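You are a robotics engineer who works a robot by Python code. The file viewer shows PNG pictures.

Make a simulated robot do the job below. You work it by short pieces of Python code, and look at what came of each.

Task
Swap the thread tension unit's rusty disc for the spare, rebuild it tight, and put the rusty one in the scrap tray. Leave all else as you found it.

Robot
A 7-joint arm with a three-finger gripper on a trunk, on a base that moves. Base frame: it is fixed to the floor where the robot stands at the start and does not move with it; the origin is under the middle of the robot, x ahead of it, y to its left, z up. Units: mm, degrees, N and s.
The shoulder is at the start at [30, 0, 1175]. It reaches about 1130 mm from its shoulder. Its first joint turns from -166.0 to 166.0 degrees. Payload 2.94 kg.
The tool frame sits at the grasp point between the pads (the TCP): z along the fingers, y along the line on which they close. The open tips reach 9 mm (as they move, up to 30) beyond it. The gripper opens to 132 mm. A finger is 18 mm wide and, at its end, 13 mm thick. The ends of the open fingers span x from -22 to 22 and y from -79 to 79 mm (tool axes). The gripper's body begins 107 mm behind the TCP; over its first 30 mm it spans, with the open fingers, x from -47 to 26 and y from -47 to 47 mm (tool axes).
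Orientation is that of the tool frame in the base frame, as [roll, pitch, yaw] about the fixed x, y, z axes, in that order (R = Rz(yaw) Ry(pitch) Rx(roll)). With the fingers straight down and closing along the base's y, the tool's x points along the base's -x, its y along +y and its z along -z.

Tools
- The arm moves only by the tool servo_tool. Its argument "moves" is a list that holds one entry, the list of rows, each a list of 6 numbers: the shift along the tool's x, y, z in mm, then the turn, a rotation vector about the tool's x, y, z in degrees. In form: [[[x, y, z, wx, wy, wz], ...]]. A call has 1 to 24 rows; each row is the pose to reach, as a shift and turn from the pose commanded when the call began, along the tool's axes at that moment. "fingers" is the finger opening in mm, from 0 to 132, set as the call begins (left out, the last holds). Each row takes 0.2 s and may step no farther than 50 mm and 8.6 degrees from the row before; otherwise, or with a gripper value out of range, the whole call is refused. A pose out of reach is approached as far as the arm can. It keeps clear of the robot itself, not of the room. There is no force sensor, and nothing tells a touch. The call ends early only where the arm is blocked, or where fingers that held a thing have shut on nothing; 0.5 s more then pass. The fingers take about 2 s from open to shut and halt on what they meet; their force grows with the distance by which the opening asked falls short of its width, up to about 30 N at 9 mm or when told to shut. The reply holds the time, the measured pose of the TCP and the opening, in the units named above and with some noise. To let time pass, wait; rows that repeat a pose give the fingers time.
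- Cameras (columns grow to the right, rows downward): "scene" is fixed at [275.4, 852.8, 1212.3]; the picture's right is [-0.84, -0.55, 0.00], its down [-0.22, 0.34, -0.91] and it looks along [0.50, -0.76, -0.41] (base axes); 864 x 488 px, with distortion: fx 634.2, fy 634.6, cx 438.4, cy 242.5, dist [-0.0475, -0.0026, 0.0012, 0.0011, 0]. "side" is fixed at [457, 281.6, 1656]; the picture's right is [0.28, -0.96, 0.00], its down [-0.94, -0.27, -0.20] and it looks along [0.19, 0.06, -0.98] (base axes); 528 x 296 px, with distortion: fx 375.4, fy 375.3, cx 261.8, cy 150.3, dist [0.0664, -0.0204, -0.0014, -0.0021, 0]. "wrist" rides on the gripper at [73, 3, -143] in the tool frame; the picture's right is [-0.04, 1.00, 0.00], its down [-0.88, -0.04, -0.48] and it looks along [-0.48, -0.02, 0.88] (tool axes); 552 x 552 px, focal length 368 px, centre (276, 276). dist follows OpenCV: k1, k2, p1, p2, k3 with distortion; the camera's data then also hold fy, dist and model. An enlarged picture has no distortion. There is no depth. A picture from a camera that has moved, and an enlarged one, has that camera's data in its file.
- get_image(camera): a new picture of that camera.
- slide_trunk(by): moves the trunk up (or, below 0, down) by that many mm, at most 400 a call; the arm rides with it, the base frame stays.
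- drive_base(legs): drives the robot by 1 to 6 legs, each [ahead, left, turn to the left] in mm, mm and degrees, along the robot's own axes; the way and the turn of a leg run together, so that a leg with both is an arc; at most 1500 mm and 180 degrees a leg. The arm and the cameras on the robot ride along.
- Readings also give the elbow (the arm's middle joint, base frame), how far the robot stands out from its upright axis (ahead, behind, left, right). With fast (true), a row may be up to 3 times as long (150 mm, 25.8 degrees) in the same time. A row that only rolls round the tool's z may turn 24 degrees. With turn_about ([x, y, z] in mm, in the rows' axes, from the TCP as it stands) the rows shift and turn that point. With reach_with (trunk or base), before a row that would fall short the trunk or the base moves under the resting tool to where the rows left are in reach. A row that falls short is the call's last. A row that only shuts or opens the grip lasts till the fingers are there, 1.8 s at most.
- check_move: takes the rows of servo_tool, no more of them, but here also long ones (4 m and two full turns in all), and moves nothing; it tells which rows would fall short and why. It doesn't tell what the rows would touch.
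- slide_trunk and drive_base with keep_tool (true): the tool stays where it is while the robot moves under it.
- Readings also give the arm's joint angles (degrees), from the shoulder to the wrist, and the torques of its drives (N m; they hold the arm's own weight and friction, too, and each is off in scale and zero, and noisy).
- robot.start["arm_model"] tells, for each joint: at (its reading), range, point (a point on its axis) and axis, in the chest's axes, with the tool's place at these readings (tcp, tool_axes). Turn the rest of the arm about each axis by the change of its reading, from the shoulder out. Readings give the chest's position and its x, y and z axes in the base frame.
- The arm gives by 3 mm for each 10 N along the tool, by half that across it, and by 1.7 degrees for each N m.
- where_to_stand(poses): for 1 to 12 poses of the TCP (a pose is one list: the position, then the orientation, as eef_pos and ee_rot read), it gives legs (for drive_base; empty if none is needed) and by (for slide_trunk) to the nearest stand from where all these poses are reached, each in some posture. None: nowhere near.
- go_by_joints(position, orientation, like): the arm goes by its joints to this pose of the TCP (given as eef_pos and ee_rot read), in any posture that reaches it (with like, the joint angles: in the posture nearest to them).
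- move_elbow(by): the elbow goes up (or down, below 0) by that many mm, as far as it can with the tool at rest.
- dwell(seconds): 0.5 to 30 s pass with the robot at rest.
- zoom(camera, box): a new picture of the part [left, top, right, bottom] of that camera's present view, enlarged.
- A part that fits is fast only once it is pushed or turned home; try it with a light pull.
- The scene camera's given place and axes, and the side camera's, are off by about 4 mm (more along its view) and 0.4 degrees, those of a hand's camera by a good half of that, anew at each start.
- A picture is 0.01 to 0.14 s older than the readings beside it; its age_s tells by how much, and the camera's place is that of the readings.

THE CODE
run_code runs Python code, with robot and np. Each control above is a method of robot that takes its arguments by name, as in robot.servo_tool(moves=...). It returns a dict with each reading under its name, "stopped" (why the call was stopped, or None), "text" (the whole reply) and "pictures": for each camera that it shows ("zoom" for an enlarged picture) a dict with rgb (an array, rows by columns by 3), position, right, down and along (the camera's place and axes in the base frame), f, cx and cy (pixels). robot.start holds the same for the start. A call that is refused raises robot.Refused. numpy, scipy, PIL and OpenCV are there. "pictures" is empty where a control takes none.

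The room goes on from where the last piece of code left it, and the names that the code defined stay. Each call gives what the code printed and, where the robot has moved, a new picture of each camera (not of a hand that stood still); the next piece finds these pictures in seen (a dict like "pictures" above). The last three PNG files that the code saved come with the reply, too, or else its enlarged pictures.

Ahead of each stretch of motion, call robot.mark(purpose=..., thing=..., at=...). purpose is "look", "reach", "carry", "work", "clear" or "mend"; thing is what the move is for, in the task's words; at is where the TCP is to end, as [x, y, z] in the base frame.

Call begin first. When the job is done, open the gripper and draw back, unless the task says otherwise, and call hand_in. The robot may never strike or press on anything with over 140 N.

Request:
begin()

```text
The code runs in /workdir/runs/start0.
clock: 0.0
eef_pos: [495.6, 48.5, 1021.7]
ee_rot: [-179.8, -0.1, -180.0]
finger_gap: 131.8
joint angles: [-5.9, 3.0, 26.4, 108.8, 0.0, 41.7, 5.9]
joint torques: [1.73, -24.22, -25.02, -10.54, -0.07, 0.06, -0.08]
elbow: [185.3, 12.8, 1574.2]
trunk travel left (down, up): [-238.0, 302.0]
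robot x, y, heading: [1.5, -0.7, -0.1]
stands out: [552.0, 270.0, 290.0, 270.0]
chest position: [3.6, 2.7, 1173.5]
chest axes: [[1.0, 0.0, -0.0037], [0.0, 1.0, -0.0013], [0.0037, 0.0013, 1.0]]
at 0 s; pictures: scene, wrist, side
```

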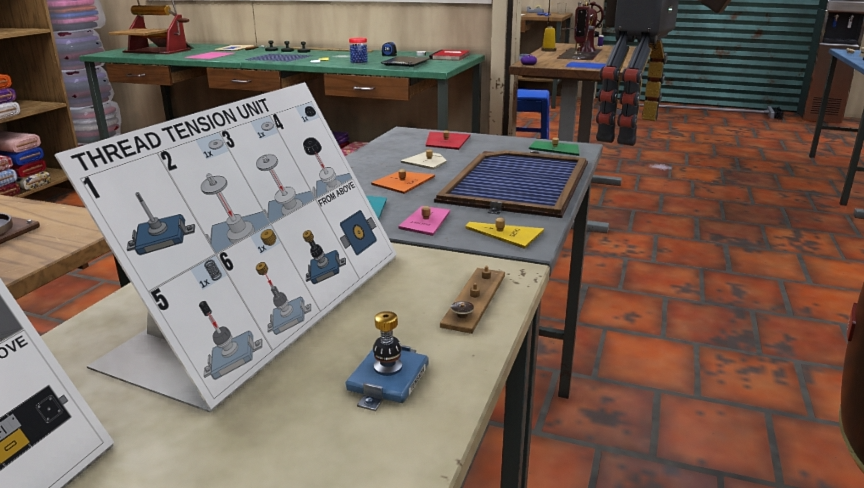

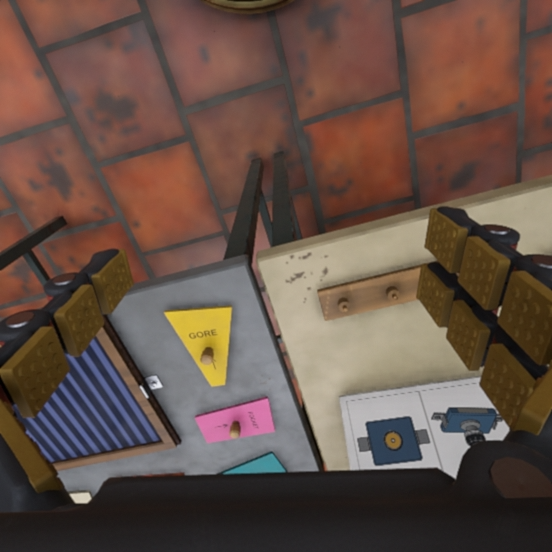

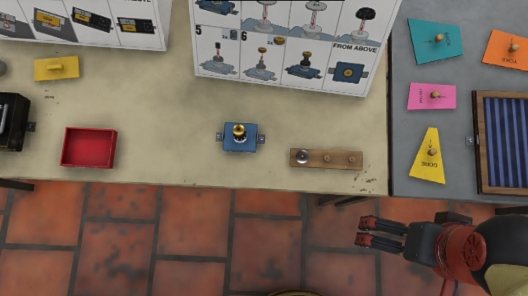

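```python
from PIL import Image
print(robot.start.keys())
print(robot.start['arm_model'])
def Z(cam,box,name):
    r=robot.zoom(camera=cam,box=box)
    p=r['pictures']['zoom']
    Image.fromarray(p['rgb']).save(name)
    print(p['rgb'].shape,{k:v for k,v in p.items() if k!='rgb'})
    return p
a=Z('scene',[40,70,410,420],'a.png')
b=Z('scene',[330,295,450,415],'b.png')
c=Z('scene',[425,255,515,345],'c.png')
```

```text
dict_keys(['stopped', 'text', 'clock', 'eef_pos', 'ee_rot', 'finger_gap', 'joint angles', 'joint torques', 'elbow', 'trunk travel left (down, up)', 'robot x, y, heading', 'stands out', 'chest position', 'chest axes', 'pictures', 'arm_model'])
{'at': [-5.91, 2.99, 26.37, 108.81, 0.0, 41.67, 5.92], 'range': [[-164.0, 164.0], [-84.0, 118.0], [-26.0, 95.0], [2.0, 147.0], [-164.0, 164.0], [-115.0, 115.0], [-172.0, 172.0]], 'point': [[26.3, -1.3, -176.8], [25.6, -1.5, 1.2], [36.4, -0.6, 224.5], [180.9, 14.2, 399.6], [299.6, 26.5, 329.3], [486.5, 46.1, 120.8], [487.0, 46.2, 50.8]], 'axis': [[0.0037, 0.0013, -1.0], [-0.103, 0.9947, 0.0009], [-0.103, 0.9947, 0.0009], [-0.103, 0.9947, 0.0009], [0.6661, 0.0697, -0.7426], [-0.1031, 0.9947, 0.0009], [0.0064, 0.0015, -1.0]], 'slides': [False, False, False, False, False, False, False], 'tcp': [488.2, 46.5, -147.2], 'tool_axes': [[-1.0, 0.0, -0.0064], [0.0, 1.0, 0.0015], [0.0064, 0.0015, -1.0]]}
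(486, 864, 3) {'position': array([ 275.4,  852.8, 1212.3]), 'right': array([-0.8353, -0.5498,  0.    ]), 'down': array([-0.2248,  0.3415, -0.9126]), 'along': array([ 0.5017, -0.7623, -0.4088]), 'f': 859.4, 'cx': 622.1, 'cy': 240.3, 'age_s': 0.117}
(486, 864, 3) {'position': array([ 275.4,  852.8, 1212.3]), 'right': array([-0.8353, -0.5498,  0.    ]), 'down': array([-0.2248,  0.3415, -0.9126]), 'along': array([ 0.5017, -0.7623, -0.4088]), 'f': 2556.2, 'cx': 628.1, 'cy': -211.6, 'age_s': 0.117}
(486, 864, 3) {'position': array([ 275.4,  852.8, 1212.3]), 'right': array([-0.8353, -0.5498,  0.    ]), 'down': array([-0.2248,  0.3415, -0.9126]), 'along': array([ 0.5017, -0.7623, -0.4088]), 'f': 3425.2, 'cx': 261.3, 'cy': -67.6, 'age_s': 0.117}
at 0 s; pictures: a.png, b.png, c.png
```

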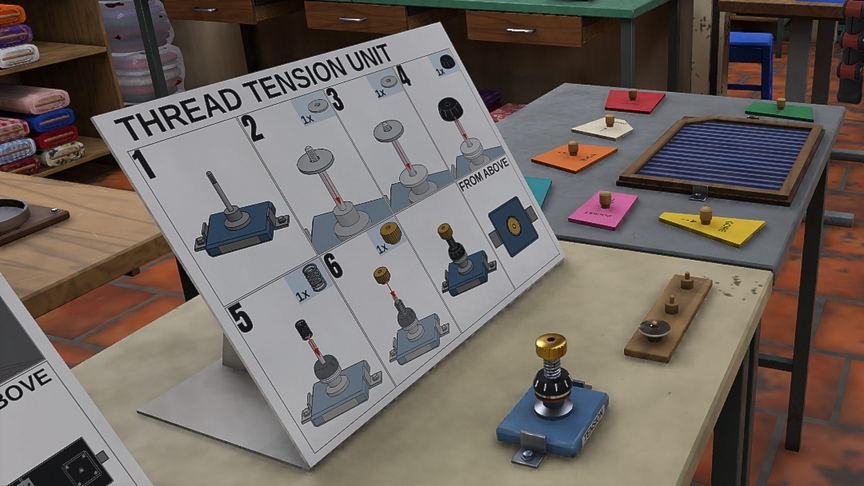

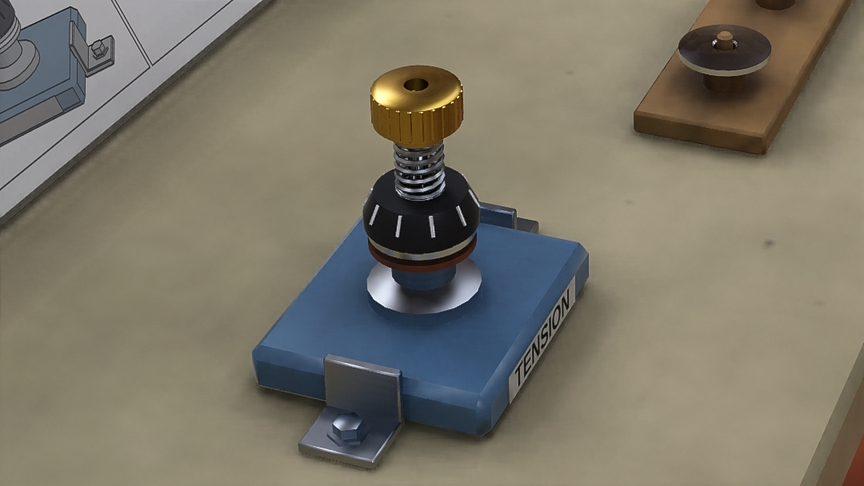

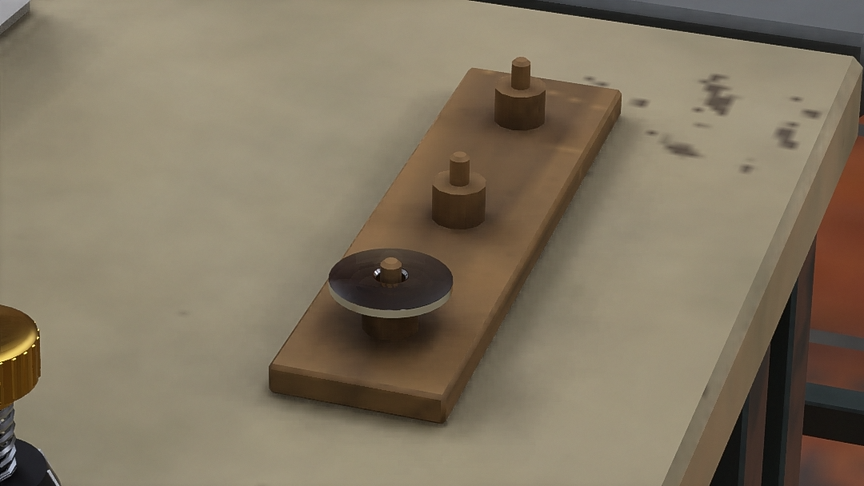

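```python
a=Z('scene',[160,120,310,260],'a.png')
b=Z('scene',[230,95,370,235],'b.png')
c=Z('scene',[150,215,390,400],'c.png')
```

```text
(486, 864, 3) {'position': array([ 275.4,  852.8, 1212.3]), 'right': array([-0.8353, -0.5498,  0.    ]), 'down': array([-0.2248,  0.3415, -0.9126]), 'along': array([ 0.5017, -0.7623, -0.4088]), 'f': 2177.3, 'cx': 1137.3, 'cy': 426.1, 'age_s': 0.117}
(486, 864, 3) {'position': array([ 275.4,  852.8, 1212.3]), 'right': array([-0.8353, -0.5498,  0.    ]), 'down': array([-0.2248,  0.3415, -0.9126]), 'along': array([ 0.5017, -0.7623, -0.4088]), 'f': 2181.2, 'cx': 911.6, 'cy': 512.1, 'age_s': 0.117}
(486, 864, 3) {'position': array([ 275.4,  852.8, 1212.3]), 'right': array([-0.8353, -0.5498,  0.    ]), 'down': array([-0.2248,  0.3415, -0.9126]), 'along': array([ 0.5017, -0.7623, -0.4088]), 'f': 1646.6, 'cx': 874.7, 'cy': 72.5, 'age_s': 0.117}
at 0 s; pictures: a.png, b.png, c.png
```

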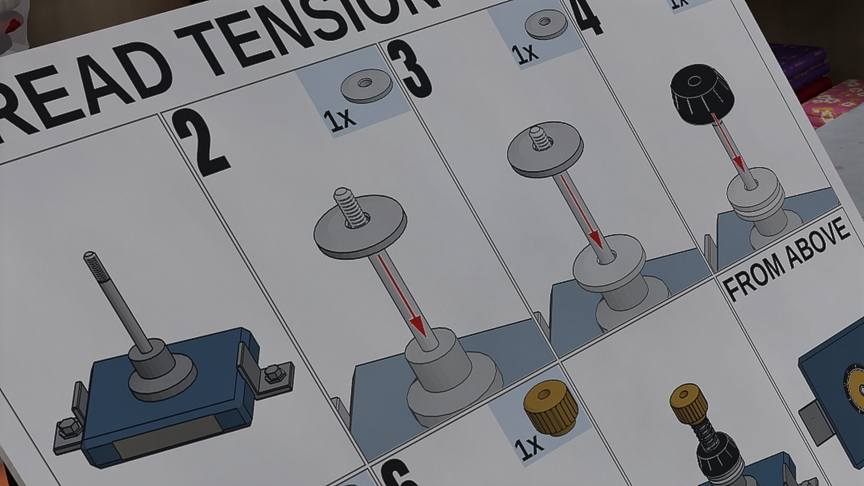

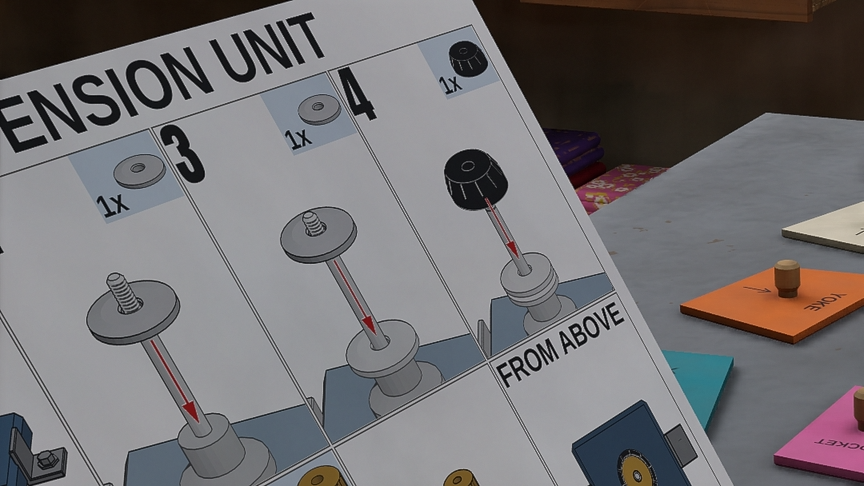

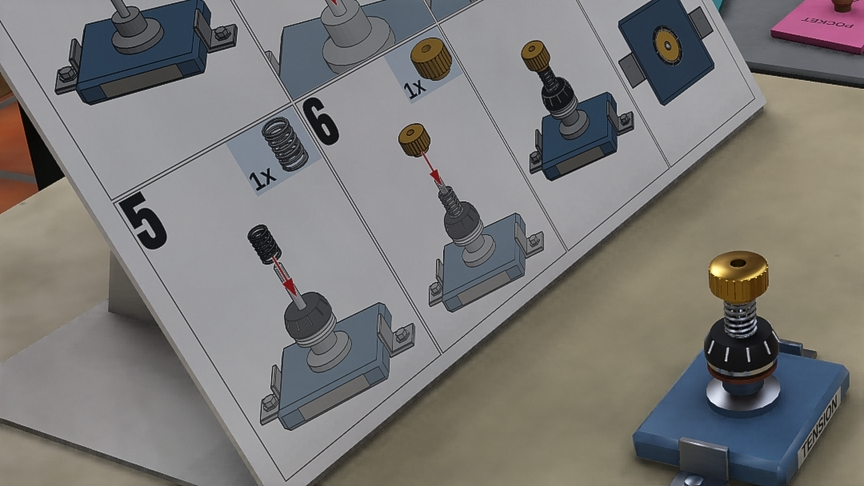

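```python
sa=Z('side',[200,105,290,165],'a.png')
sb=Z('side',[280,135,370,185],'b.png')
sc=Z('side',[0,40,170,185],'c.png')
```

```text
(296, 528, 3) {'position': array([ 457. ,  281.6, 1656. ]), 'right': array([ 0.2804, -0.9599,  0.    ]), 'down': array([-0.9405, -0.2748, -0.2001]), 'along': array([ 0.1921,  0.0561, -0.9798]), 'f': 1856.4, 'cx': 346.6, 'cy': 223.6, 'age_s': 0.107}
(296, 528, 3) {'position': array([ 457. ,  281.6, 1656. ]), 'right': array([ 0.2804, -0.9599,  0.    ]), 'down': array([-0.9405, -0.2748, -0.2001]), 'along': array([ 0.1921,  0.0561, -0.9798]), 'f': 2211.1, 'cx': -107.4, 'cy': 90.8, 'age_s': 0.107}
(296, 528, 3) {'position': array([ 457. ,  281.6, 1656. ]), 'right': array([ 0.2804, -0.9599,  0.    ]), 'down': array([-0.9405, -0.2748, -0.2001]), 'along': array([ 0.1921,  0.0561, -0.9798]), 'f': 774.0, 'cx': 545.1, 'cy': 224.8, 'age_s': 0.107}
at 0 s; pictures: a.png, b.png, c.png
```

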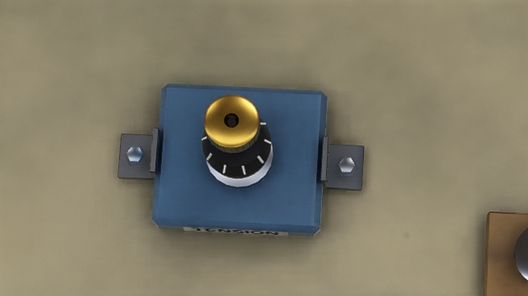

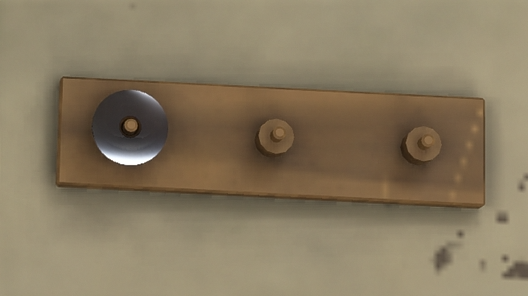

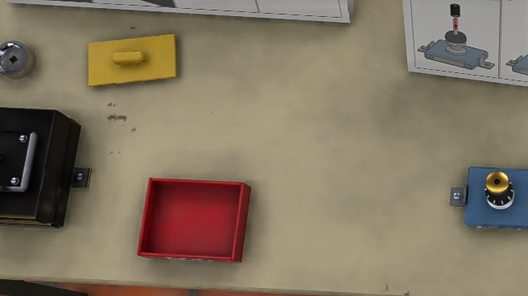

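```python
a=Z('side',[185,0,395,105],'a.png')
su=Z('scene',[350,302,425,384],'b.png')
c=Z('side',[235,0,345,50],'c.png')
```

```text
(296, 528, 3) {'position': array([ 457. ,  281.6, 1656. ]), 'right': array([ 0.2804, -0.9599,  0.    ]), 'down': array([-0.9405, -0.2748, -0.2001]), 'along': array([ 0.1921,  0.0561, -0.9798]), 'f': 949.7, 'cx': 193.2, 'cy': 375.1, 'age_s': 0.107}
(486, 864, 3) {'position': array([ 275.4,  852.8, 1212.3]), 'right': array([-0.8353, -0.5498,  0.    ]), 'down': array([-0.2248,  0.3415, -0.9126]), 'along': array([ 0.5017, -0.7623, -0.4088]), 'f': 3747.2, 'cx': 733.7, 'cy': -351.3, 'age_s': 0.117}
(296, 528, 3) {'position': array([ 457. ,  281.6, 1656. ]), 'right': array([ 0.2804, -0.9599,  0.    ]), 'down': array([-0.9405, -0.2748, -0.2001]), 'along': array([ 0.1921,  0.0561, -0.9798]), 'f': 1813.2, 'cx': 128.4, 'cy': 716.3, 'age_s': 0.107}
at 0 s; pictures: a.png, b.png, c.png
```

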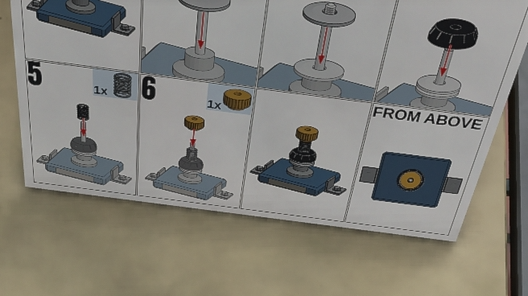

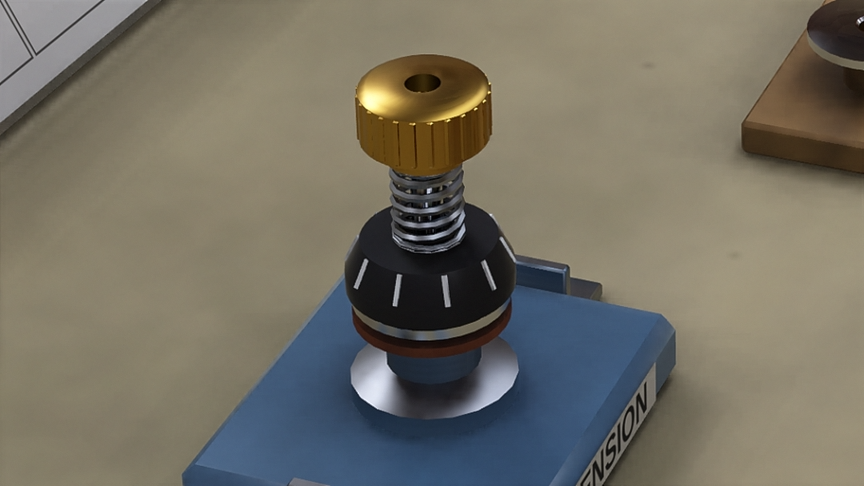

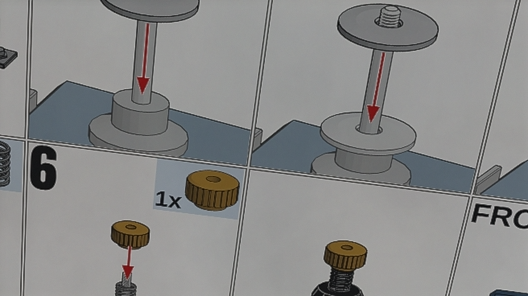

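```python
np.set_printoptions(precision=1,suppress=True)
from scipy.spatial.transform import Rotation as Rot
def ray(p,uv):
    d=np.array(p['along'])+np.array(p['right'])*(uv[0]-p['cx'])/p['f']+np.array(p['down'])*(uv[1]-p['cy'])/p['f']
    return np.array(p['position'],float),d/np.linalg.norm(d)
def tri(*obs):
    A=np.zeros((3,3));b=np.zeros(3);rs=[]
    for p,uv in obs:
        o,d=ray(p,uv);M=np.eye(3)-np.outer(d,d);A+=M;b+=M@o;rs.append((o,M))
    x=np.linalg.solve(A,b)
    return x,[round(float(np.linalg.norm(M@(x-o))),2) for o,M in rs]
def onz(p,uv,z):
    o,d=ray(p,uv);return o+d*(z-o[2])/d[2]
def proj(p,X):
    v=np.array(X,float)-p['position'];z=v@p['along']
    return np.array([p['cx']+p['f']*(v@p['right'])/z,p['cy']+p['f']*(v@p['down'])/z]).T
sp=dict(su);sp.update(f=3425.2,cx=261.3,cy=-67.6)
s1=dict(su);s1.update(f=2556.2,cx=628.1,cy=-211.6)
print('nut',tri((su,(422,83)),(sa,(231,120))))
print('peg0',tri((sp,(391,262)),(sb,(130,125))))
print('peg1',tri((sp,(459,155)),(sb,(278,133))))
print('peg2',tri((sp,(521,60)),(sb,(426,141))))
print('bolt',tri((s1,(347,422)),(sa,(134,153))))
print('board c',tri((sp,(270,367)),(sb,(61,77))),tri((sp,(444,398)),(sb,(57,185))),tri((sp,(621,91)),(sb,(484,206))),tri((sp,(471,68)),(sb,(485,98))))
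sf=Z('scene',[0,0,864,488],'a.png')
sd=Z('side',[0,0,528,296],'b.png')
st=Z('side',[50,115,130,180],'c.png')
```

```text
nut (array([645.3, 390.3, 861. ]), [2.06, 2.06])
peg0 (array([639.3, 238.5, 806. ]), [2.89, 2.89])
peg1 (array([652.9, 182.3, 806. ]), [3.36, 3.36])
peg2 (array([666.3, 126.1, 805.9]), [3.62, 3.62])
bolt (array([633.2, 440. , 787.9]), [1.56, 1.56])
board c (array([654. , 269.2, 787.6]), [2.6, 2.6]) (array([611.7, 259.2, 788.3]), [3.12, 3.12]) (array([651.8,  94.4, 787.3]), [3.74, 3.74]) (array([694.4, 103.8, 786.7]), [3.36, 3.36])
(486, 864, 3) {'position': array([ 275.4,  852.8, 1212.3]), 'right': array([-0.8, -0.5,  0. ]), 'down': array([-0.2,  0.3, -0.9]), 'along': array([ 0.5, -0.8, -0.4]), 'f': 610.6, 'cx': 439.8, 'cy': 242.4, 'age_s': 0.117}
(296, 528, 3) {'position': array([ 457. ,  281.6, 1656. ]), 'right': array([ 0.3, -1. ,  0. ]), 'down': array([-0.9, -0.3, -0.2]), 'along': array([ 0.2,  0.1, -1. ]), 'f': 379.6, 'cx': 260.8, 'cy': 149.9, 'age_s': 0.107}
(296, 528, 3) {'position': array([ 457. ,  281.6, 1656. ]), 'right': array([ 0.3, -1. ,  0. ]), 'down': array([-0.9, -0.3, -0.2]), 'along': array([ 0.2,  0.1, -1. ]), 'f': 1726.2, 'cx': 1040.4, 'cy': 160.4, 'age_s': 0.107}
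at 0 s; pictures: a.png, b.png, c.png
```

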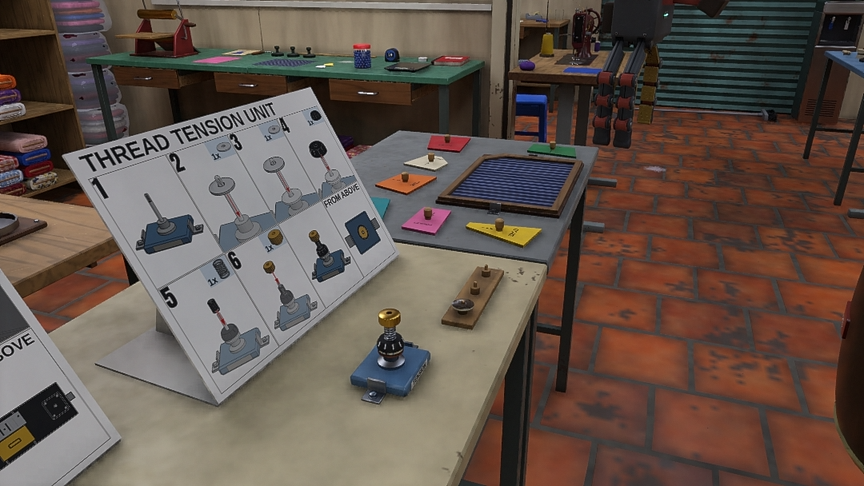

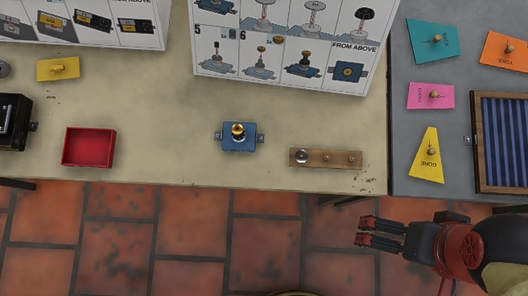

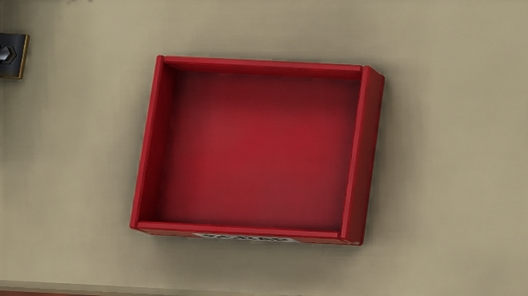

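```python
import cv2
def overlay(p,circs,name,box=None,k=2,pts=()):
    im=p['rgb']
    if box is None: box=[0,0,im.shape[1],im.shape[0]]
    im=cv2.resize(np.ascontiguousarray(im[box[1]:box[3],box[0]:box[2]]),None,fx=k,fy=k,interpolation=cv2.INTER_CUBIC)
    t=np.linspace(0,2*np.pi,60)
    for (x,y,z,r) in circs:
        uv=(proj(p,np.c_[x+r*np.cos(t),y+r*np.sin(t),z+0*t])-box[:2]+.5)*k-.5
        for q in uv: cv2.circle(im,(int(round(q[0])),int(round(q[1]))),1,(0,255,0),-1)
    for X in pts:
        q=(proj(p,X)-box[:2]+.5)*k-.5
        cv2.drawMarker(im,(int(round(q[0])),int(round(q[1]))),(255,0,255),cv2.MARKER_CROSS,12,1)
    Image.fromarray(im).save(name)
U=onz(su,(422,83),861.);print(U)
x,y=U[:2]
overlay(su,[],'a.png',[280,30,600,440],2.5)
overlay(su,[(x,y,861,3.3),(x,y,859.5,12.5),(x,y,850,12.5),(x,y,831,7),(x,y,831,12.5),(x,y,821,16),(x,y,816.5,15),(x,y,814.5,15),(x,y,813,15),(x,y,811,15),(x,y,798,16)],'b.png',[280,30,600,440],2.5)
print('table edge',[onz(sd,uv,780) for uv in [(0,177),(200,186),(386,195)]])
print('sheet',[onz(sd,uv,780) for uv in [(194,75),(366,96)]],[onz(sf,uv,780) for uv in [(220,404),(399,258)]])
print('tray',[onz(st,uv,805) for uv in [(158,56),(370,66),(348,239),(130,228)]],[onz(st,uv,780) for uv in [(384,77),(362,245)]])
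def ori(psi): return [180,0,180+psi]
print(robot.where_to_stand(poses=[[645,390,840]+ori(-51),[645,390,930]+ori(-51),[666,126,820]+ori(-51),[535,715,830]+ori(0)]))
```

```text
[647.6 390.6 861. ]
table edge [array([397.4, 894.9, 780. ]), array([507.6, 442.7, 780. ]), array([607.9,  25.7, 780. ])]
sheet [array([762.9, 541.7, 780. ]), array([828.4, 124.2, 780. ])] [array([769.2, 537.7, 780. ]), array([827.4, 135.7, 780. ])]
tray [array([549.9, 777.1, 805. ]), array([575.3, 671.5, 805. ]), array([488.7, 650.4, 805. ]), array([463.4, 756.9, 805. ])] [array([575.2, 673.8, 780. ]), array([488.7, 653.3, 780. ])]
{'stopped': None, 'text': 'legs: [[150.0, 150.0, 0.0]]\nby: 0.0', 'legs': [[150.0, 150.0, 0.0]], 'by': 0.0, 'pictures': {}}
at 0 s; pictures: scene, wrist, side, a.png, b.png
```

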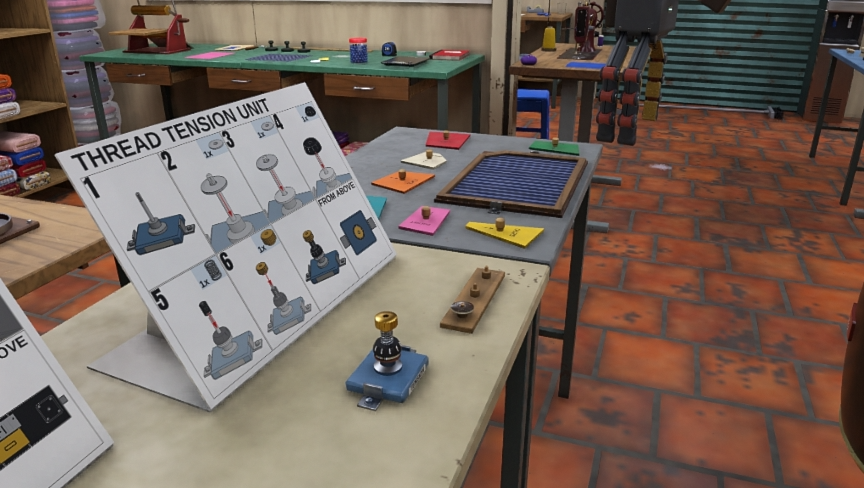

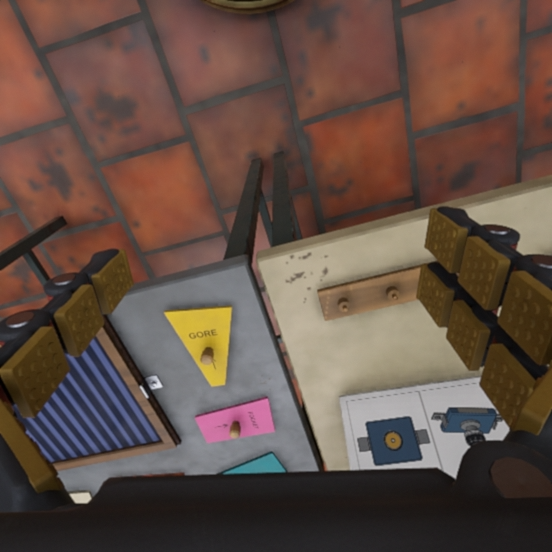

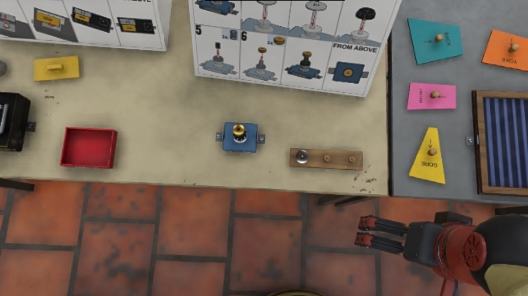

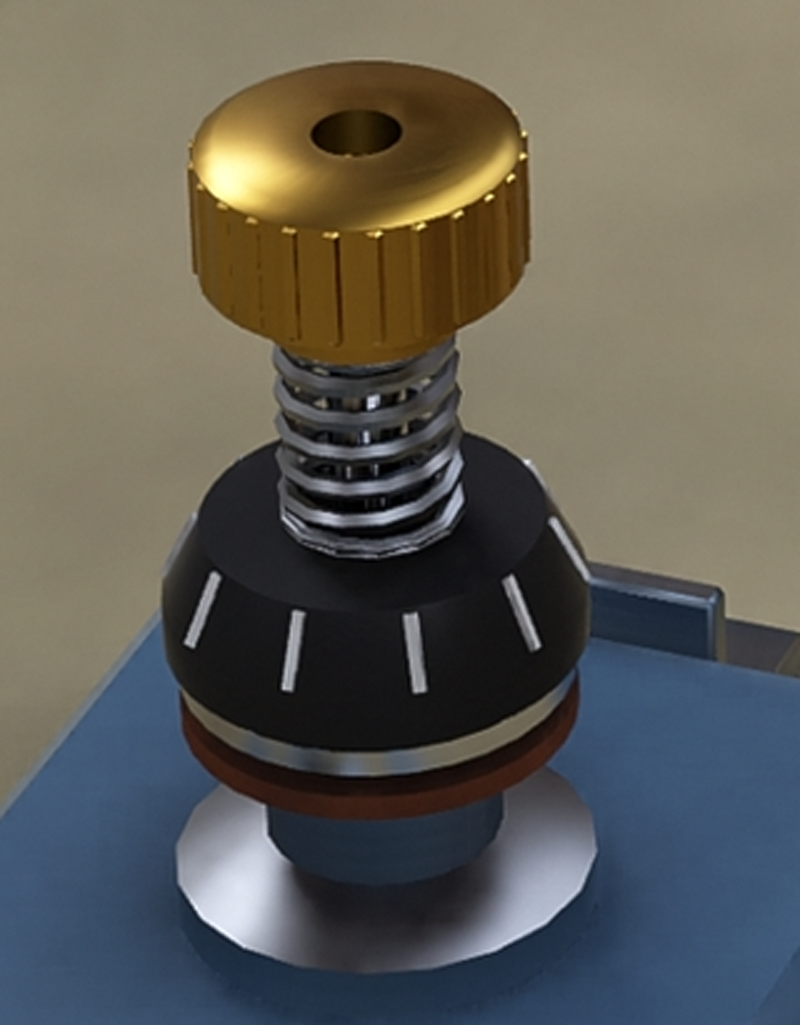

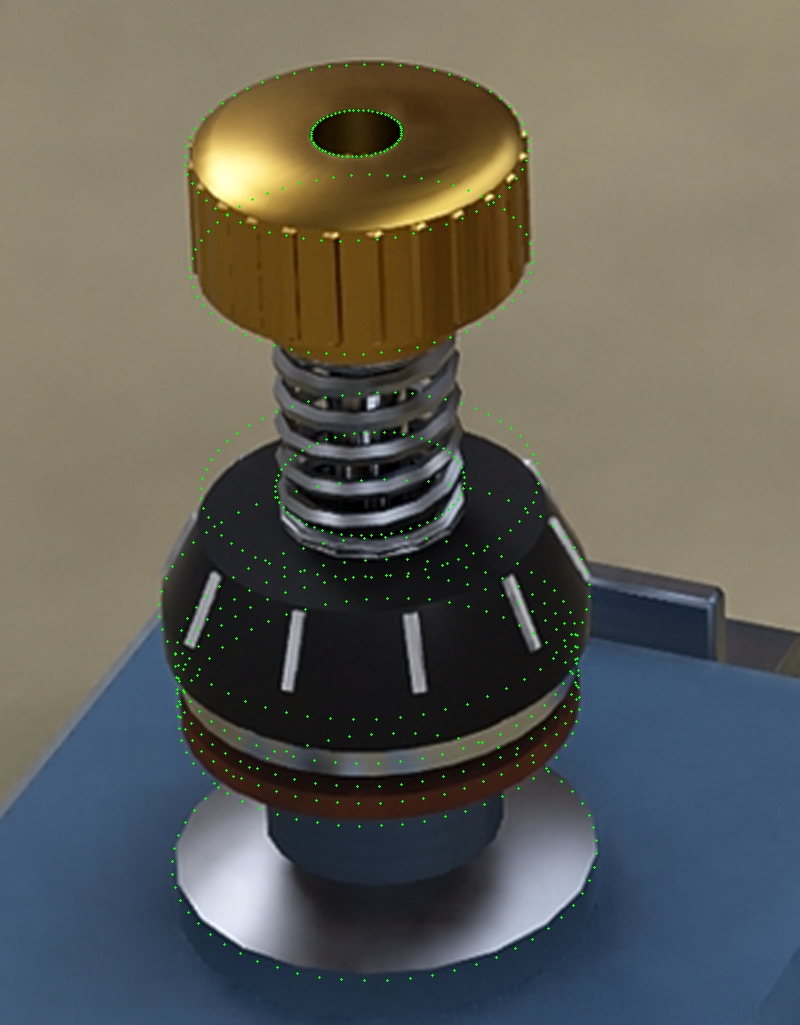

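```python
robot.mark(purpose="reach",thing="thread tension unit's nut",at=[645,198,1021])
r=robot.drive_base(legs=[[150,150,0]])
print(r['text'])
np.set_printoptions(precision=3,suppress=True)
for i in range(4):
    g=robot.get_image(camera='wrist')
    print(g['text'],{k:v for k,v in g['pictures']['wrist'].items() if k!='rgb'})
print(g.keys())
```

```text
clock: 2.2
eef_pos: [645.0, 199.2, 1021.1]
ee_rot: [-179.7, -0.2, -179.9]
finger_gap: 131.8
joint angles: [-6.0, 3.1, 26.4, 108.7, -0.1, 41.8, 6.1]
joint torques: [3.62, -26.17, -24.9, -10.81, -0.19, 0.07, -0.21]
elbow: [339.1, 165.8, 1572.5]
trunk travel left (down, up): [-238.0, 302.0]
robot x, y, heading: [146.5, 148.8, 0.3]
stands out: [554.0, 297.0, 290.0, 270.0]
chest position: [153.8, 150.6, 1173.4]
chest axes: [[1.0, 0.0016, -0.0042], [-0.0016, 1.0, -0.0016], [0.0042, 0.0016, 1.0]]
taken {'position': array([ 573.9,  203.1, 1165.4]), 'right': array([ 0.041,  0.999, -0.004]), 'down': array([ 0.881, -0.034,  0.472]), 'along': array([ 0.472, -0.023, -0.882]), 'f': 368.3, 'cx': 276.0, 'cy': 276.0, 'age_s': 0.115}
taken {'position': array([ 573.9,  203.1, 1165.4]), 'right': array([ 0.041,  0.999, -0.004]), 'down': array([ 0.881, -0.034,  0.472]), 'along': array([ 0.472, -0.023, -0.882]), 'f': 368.3, 'cx': 276.0, 'cy': 276.0, 'age_s': 0.115}
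taken {'position': array([ 573.9,  203.1, 1165.4]), 'right': array([ 0.041,  0.999, -0.004]), 'down': array([ 0.881, -0.034,  0.472]), 'along': array([ 0.472, -0.023, -0.882]), 'f': 368.3, 'cx': 276.0, 'cy': 276.0, 'age_s': 0.115}
taken {'position': array([ 573.9,  203.1, 1165.4]), 'right': array([ 0.041,  0.999, -0.004]), 'down': array([ 0.881, -0.034,  0.472]), 'along': array([ 0.472, -0.023, -0.882]), 'f': 368.3, 'cx': 276.0, 'cy': 276.0, 'age_s': 0.115}
dict_keys(['stopped', 'text', 'taken', 'pictures'])
at 2 s; pictures: scene, wrist, side
```

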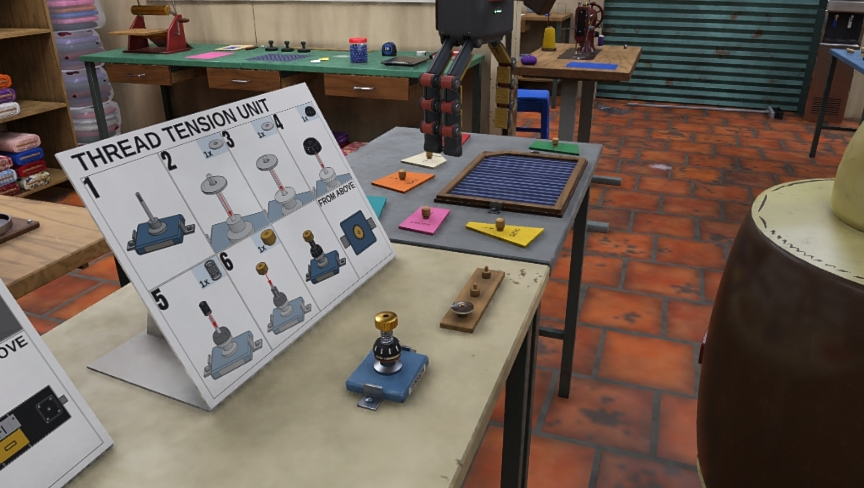

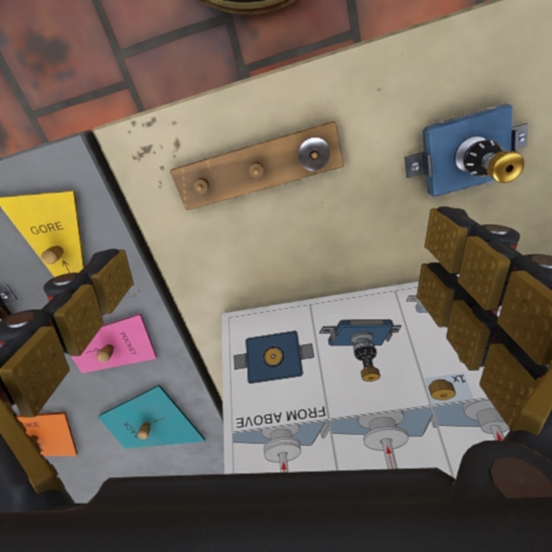

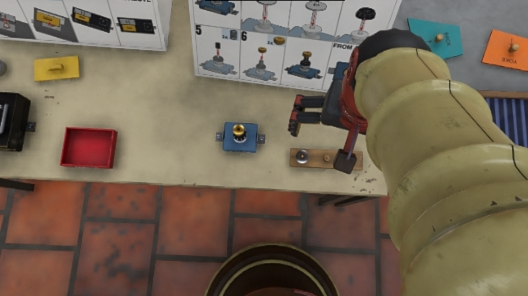

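```python
last=r
def Z(cam,box,name=None):
    p=robot.zoom(camera=cam,box=[int(round(v)) for v in box])['pictures']['zoom']
    if name: Image.fromarray(p['rgb']).save(name)
    return p
def Rm(e): return Rot.from_euler('xyz',e,degrees=True).as_matrix()
def camtool(rd,p):
    R=Rm(rd['ee_rot']);return R.T@(p['position']-np.array(rd['eef_pos'])),R.T@np.c_[p['right'],p['down'],p['along']]
np.set_printoptions(precision=4,suppress=True)
print(camtool(robot.start,robot.start['pictures']['wrist']));print(camtool(r,seen['wrist']))
w0=robot.start['pictures']['wrist']
w1a=Z('wrist',[165,80,350,265],'a.png')
w1b=Z('wrist',[398,85,538,225],'b.png')
g1=Z('scene',[390,30,550,170],'c.png')
rd1=r
```

```text
(array([  74.3503,    2.9995, -143.3818]), array([[-0.0437, -0.8785, -0.4757],
       [ 0.9991, -0.0398, -0.0183],
       [-0.0028, -0.4761,  0.8794]]))
(array([  71.5964,    3.2698, -144.0701]), array([[-0.0428, -0.8792, -0.4746],
       [ 0.999 , -0.0382, -0.0193],
       [-0.0012, -0.475 ,  0.8801]]))
at 2 s; pictures: a.png, b.png, c.png
```

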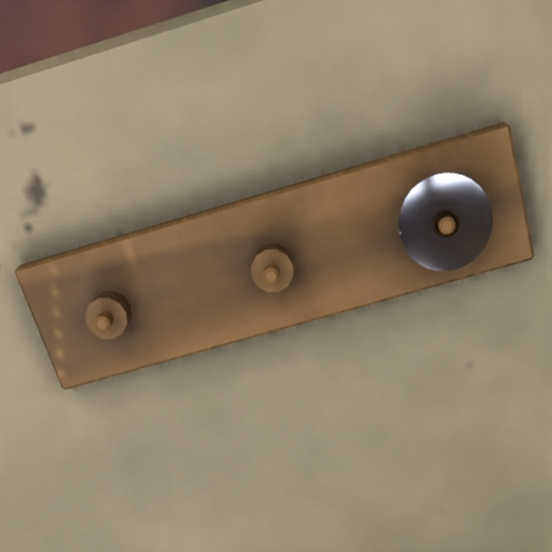

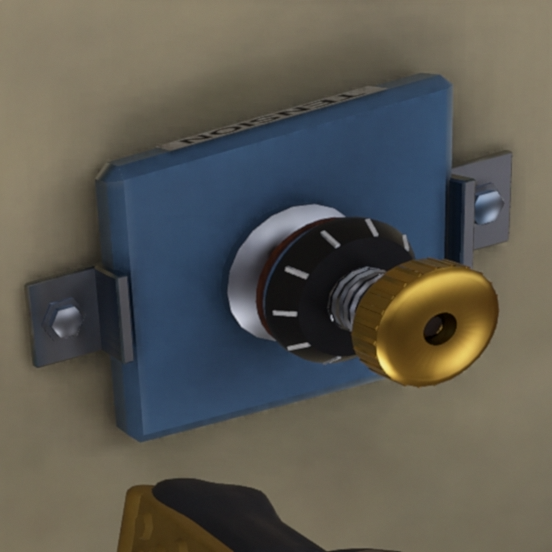

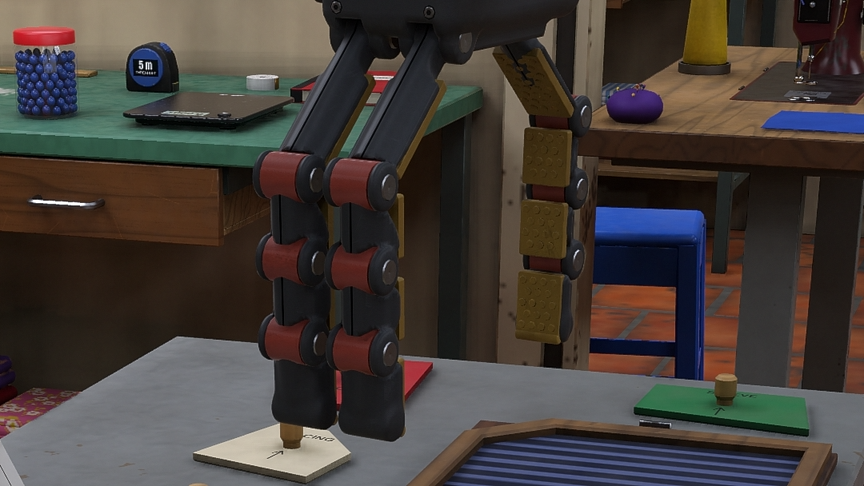

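```python
np.set_printoptions(precision=2,suppress=True)
print('nut',tri((su,(422,83)),(sa,(231,120)),(w1b,(440,329))),tri((su,(422,83)),(w1b,(440,329))))
print('peg0',tri((sp,(391,262)),(w1a,(446,225))))
print('peg1',tri((sp,(459,155)),(w1a,(270,275))))
print('peg2',tri((sp,(521,60)),(w1a,(102,323))))
def Rpsi(psi): return Rot.from_euler('z',psi,degrees=True).as_matrix()@np.diag([-1.,1,-1])
class S: pass
S.P=np.array([646.3,199.3,1021.6]);S.R=Rm([-179.75,-0.15,-179.93]);S.psi=0.;S.log=[]
def send(poses,fingers=None,check=False,quiet=False):
    rows=[];prev=np.zeros(3)
    for P,R in poses:
        rv=Rot.from_matrix(S.R.T@R).as_rotvec(degrees=True)
        n=np.linalg.norm(rv)
        if n>1e-6:
            alt=rv*(n-360)/n
            if np.linalg.norm(alt-prev)<np.linalg.norm(rv-prev): rv=alt
        prev=rv
        rows.append([float(v) for v in np.r_[S.R.T@(P-S.P),rv]])
    if check:
        print(robot.check_move(moves=[rows])['text']);return
    kw={} if fingers is None else dict(fingers=fingers)
    r=robot.servo_tool(moves=[rows],**kw)
    S.P,S.R=np.array(poses[-1][0],float),poses[-1][1]
    w=r['pictures'].get('wrist') or robot.get_image(camera='wrist')['pictures']['wrist']
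    S.log.append((S.P.copy(),S.R.copy(),r,w));S.r=r;S.w=w
    if not quiet or r['stopped']:
        print('cmd',S.P,'| read',r['eef_pos'],r['ee_rot'],'gap',r['finger_gap'],'stopped',r['stopped'],'t',r['clock'])
        print('   q',r['joint angles'],'tau',r['joint torques'],'trunk',r['trunk travel left (down, up)'])
        print('   cam in cmd tool',S.R.T@(w['position']-S.P),'in read tool',camtool(r,w)[0])
    if r['stopped']: print(r['text'])
    return r
def ease(n):
    t=np.arange(1,n+1)/n
    return 0.5*t+0.5*(3*t**2-2*t**3)
def go(P,psi=None,fingers=None,v=40,n=None,hold=0,check=False,via=None):
    P=np.array(P,float);psi=S.psi if psi is None else psi
    pts=np.array([S.P]+[np.array(q,float) for q in (via or [])]+[P])
    if len(pts)>2:
        out=[pts[0]]
        for i in range(1,len(pts)-1):
            a,b,c=pts[i-1],pts[i],pts[i+1];la,lc=np.linalg.norm(a-b),np.linalg.norm(c-b)
            p0=b+(a-b)/la*min(15,la/2);p1=b+(c-b)/lc*min(15,lc/2)
            out+=[(1-t)**2*p0+2*t*(1-t)*b+t*t*p1 for t in np.linspace(0,1,9)]
        pts=np.array(out+[pts[-1]])
    s=np.r_[0,np.cumsum(np.linalg.norm(np.diff(pts,axis=0),axis=1))];L=s[-1]
    if n is None: n=int(max(1,np.ceil(1.25*L/v),np.ceil(1.25*abs(psi-S.psi)/8.3)))
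    poses=[(np.array([np.interp(e*L,s,pts[:,k]) for k in range(3)]),Rpsi(S.psi+e*(psi-S.psi))) for e in ease(n)]
    poses+=[poses[-1]]*hold
    r=send(poses,fingers,check)
    if not check: S.psi=psi
    return r
go([645,390,915],-51,via=[[645,385,960]],check=True)
robot.mark(purpose="reach",thing="thread tension unit's nut",at=[645,390,915])
r=go([645,390,915],-51,fingers=40,via=[[645,385,960]])
w2=Z('wrist',[176,140,376,340],'a.png');rd2=r
g2=Z('scene',[325,225,445,385],'b.png')
```

```text
nut (array([645.78, 389.58, 859.93]), [2.31, 2.06, 0.89]) (array([647.02, 389.4 , 859.88]), [1.36, 1.36])
peg0 (array([641.32, 236.26, 804.36]), [2.28, 2.28])
peg1 (array([655.13, 179.58, 804.22]), [2.72, 2.72])
peg2 (array([668.72, 122.99, 804.17]), [2.91, 2.91])
every row is in reach
cmd [645. 390. 915.] | read [643.3, 390.1, 917.4] [179.8, 0.0, 129.0] gap 40.1 stopped None t 5.0
   q [-27.2, 16.5, 30.5, 99.6, 0.1, 33.0, 78.2] tau [1.41, -31.04, -26.94, -9.78, -0.31, 0.08, -0.06] trunk [-238.0, 302.0]
   cam in cmd tool [  73.18    0.84 -146.1 ] in read tool [  72.03    2.6  -143.69]
at 5 s; pictures: scene, wrist, side, a.png, b.png
```

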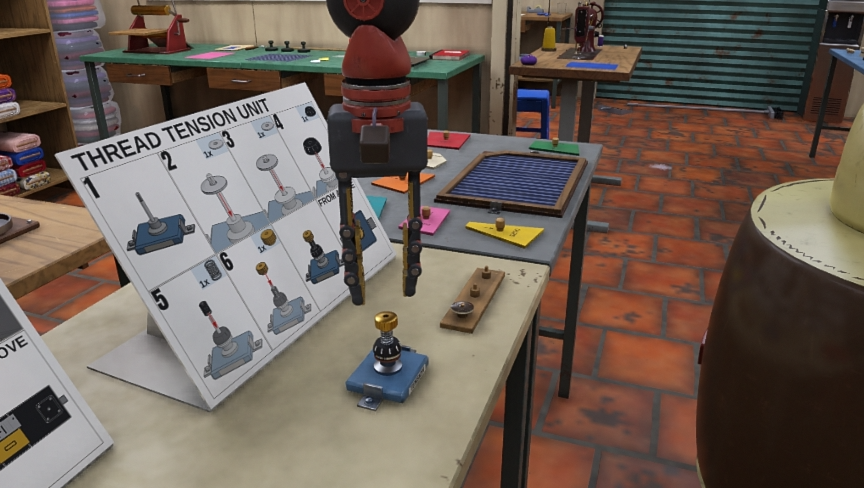

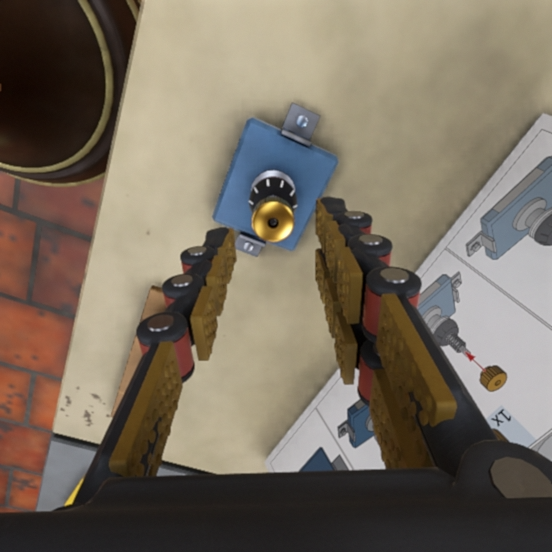

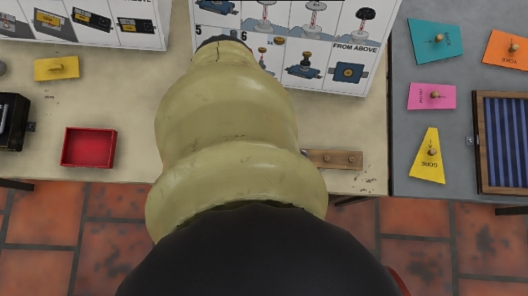

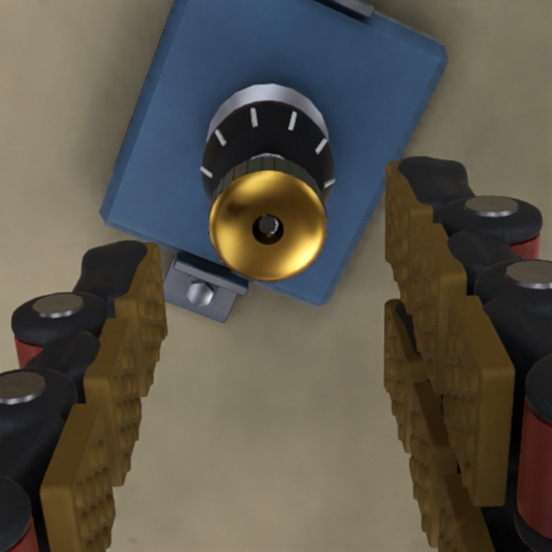

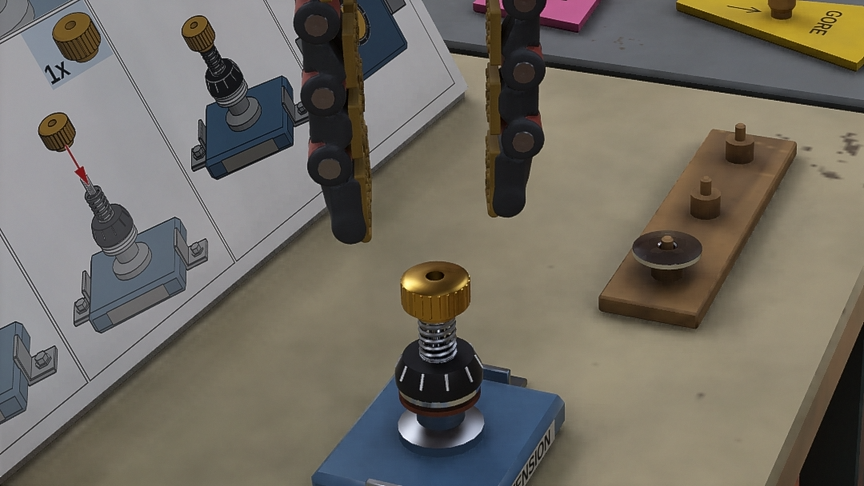

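```python
g2b=Z('scene',[345,262,425,343],'a.png')
w2l=Z('wrist',[195,195,287,287],'b.png')
w2r=Z('wrist',[260,180,352,272],'c.png')
print(camtool(rd2,S.w), S.R.T@np.c_[S.w['right'],S.w['down'],S.w['along']])
print(rd2['text'])
```

```text
(array([  72.03,    2.6 , -143.69]), array([[-0.05, -0.88, -0.48],
       [ 1.  , -0.04, -0.02],
       [-0.  , -0.48,  0.88]])) [[-0.05 -0.88 -0.48]
 [ 1.   -0.04 -0.02]
 [-0.   -0.48  0.88]]
clock: 5.0
eef_pos: [643.3, 390.1, 917.4]
ee_rot: [179.8, 0.0, 129.0]
finger_gap: 40.1
joint angles: [-27.2, 16.5, 30.5, 99.6, 0.1, 33.0, 78.2]
joint torques: [1.41, -31.04, -26.94, -9.78, -0.31, 0.08, -0.06]
elbow: [406.7, 269.5, 1512.3]
joints allow a turn about the tool's z of: [90.0, -250.0]
trunk travel left (down, up): [-238.0, 302.0]
robot x, y, heading: [146.3, 148.7, 0.3]
stands out: [560.0, 297.0, 323.0, 270.0]
chest position: [154.2, 152.5, 1173.7]
chest axes: [[1.0, 0.0015, -0.0041], [-0.0015, 1.0, -0.0026], [0.0041, 0.0026, 1.0]]
at 5 s; pictures: a.png, b.png, c.png
```

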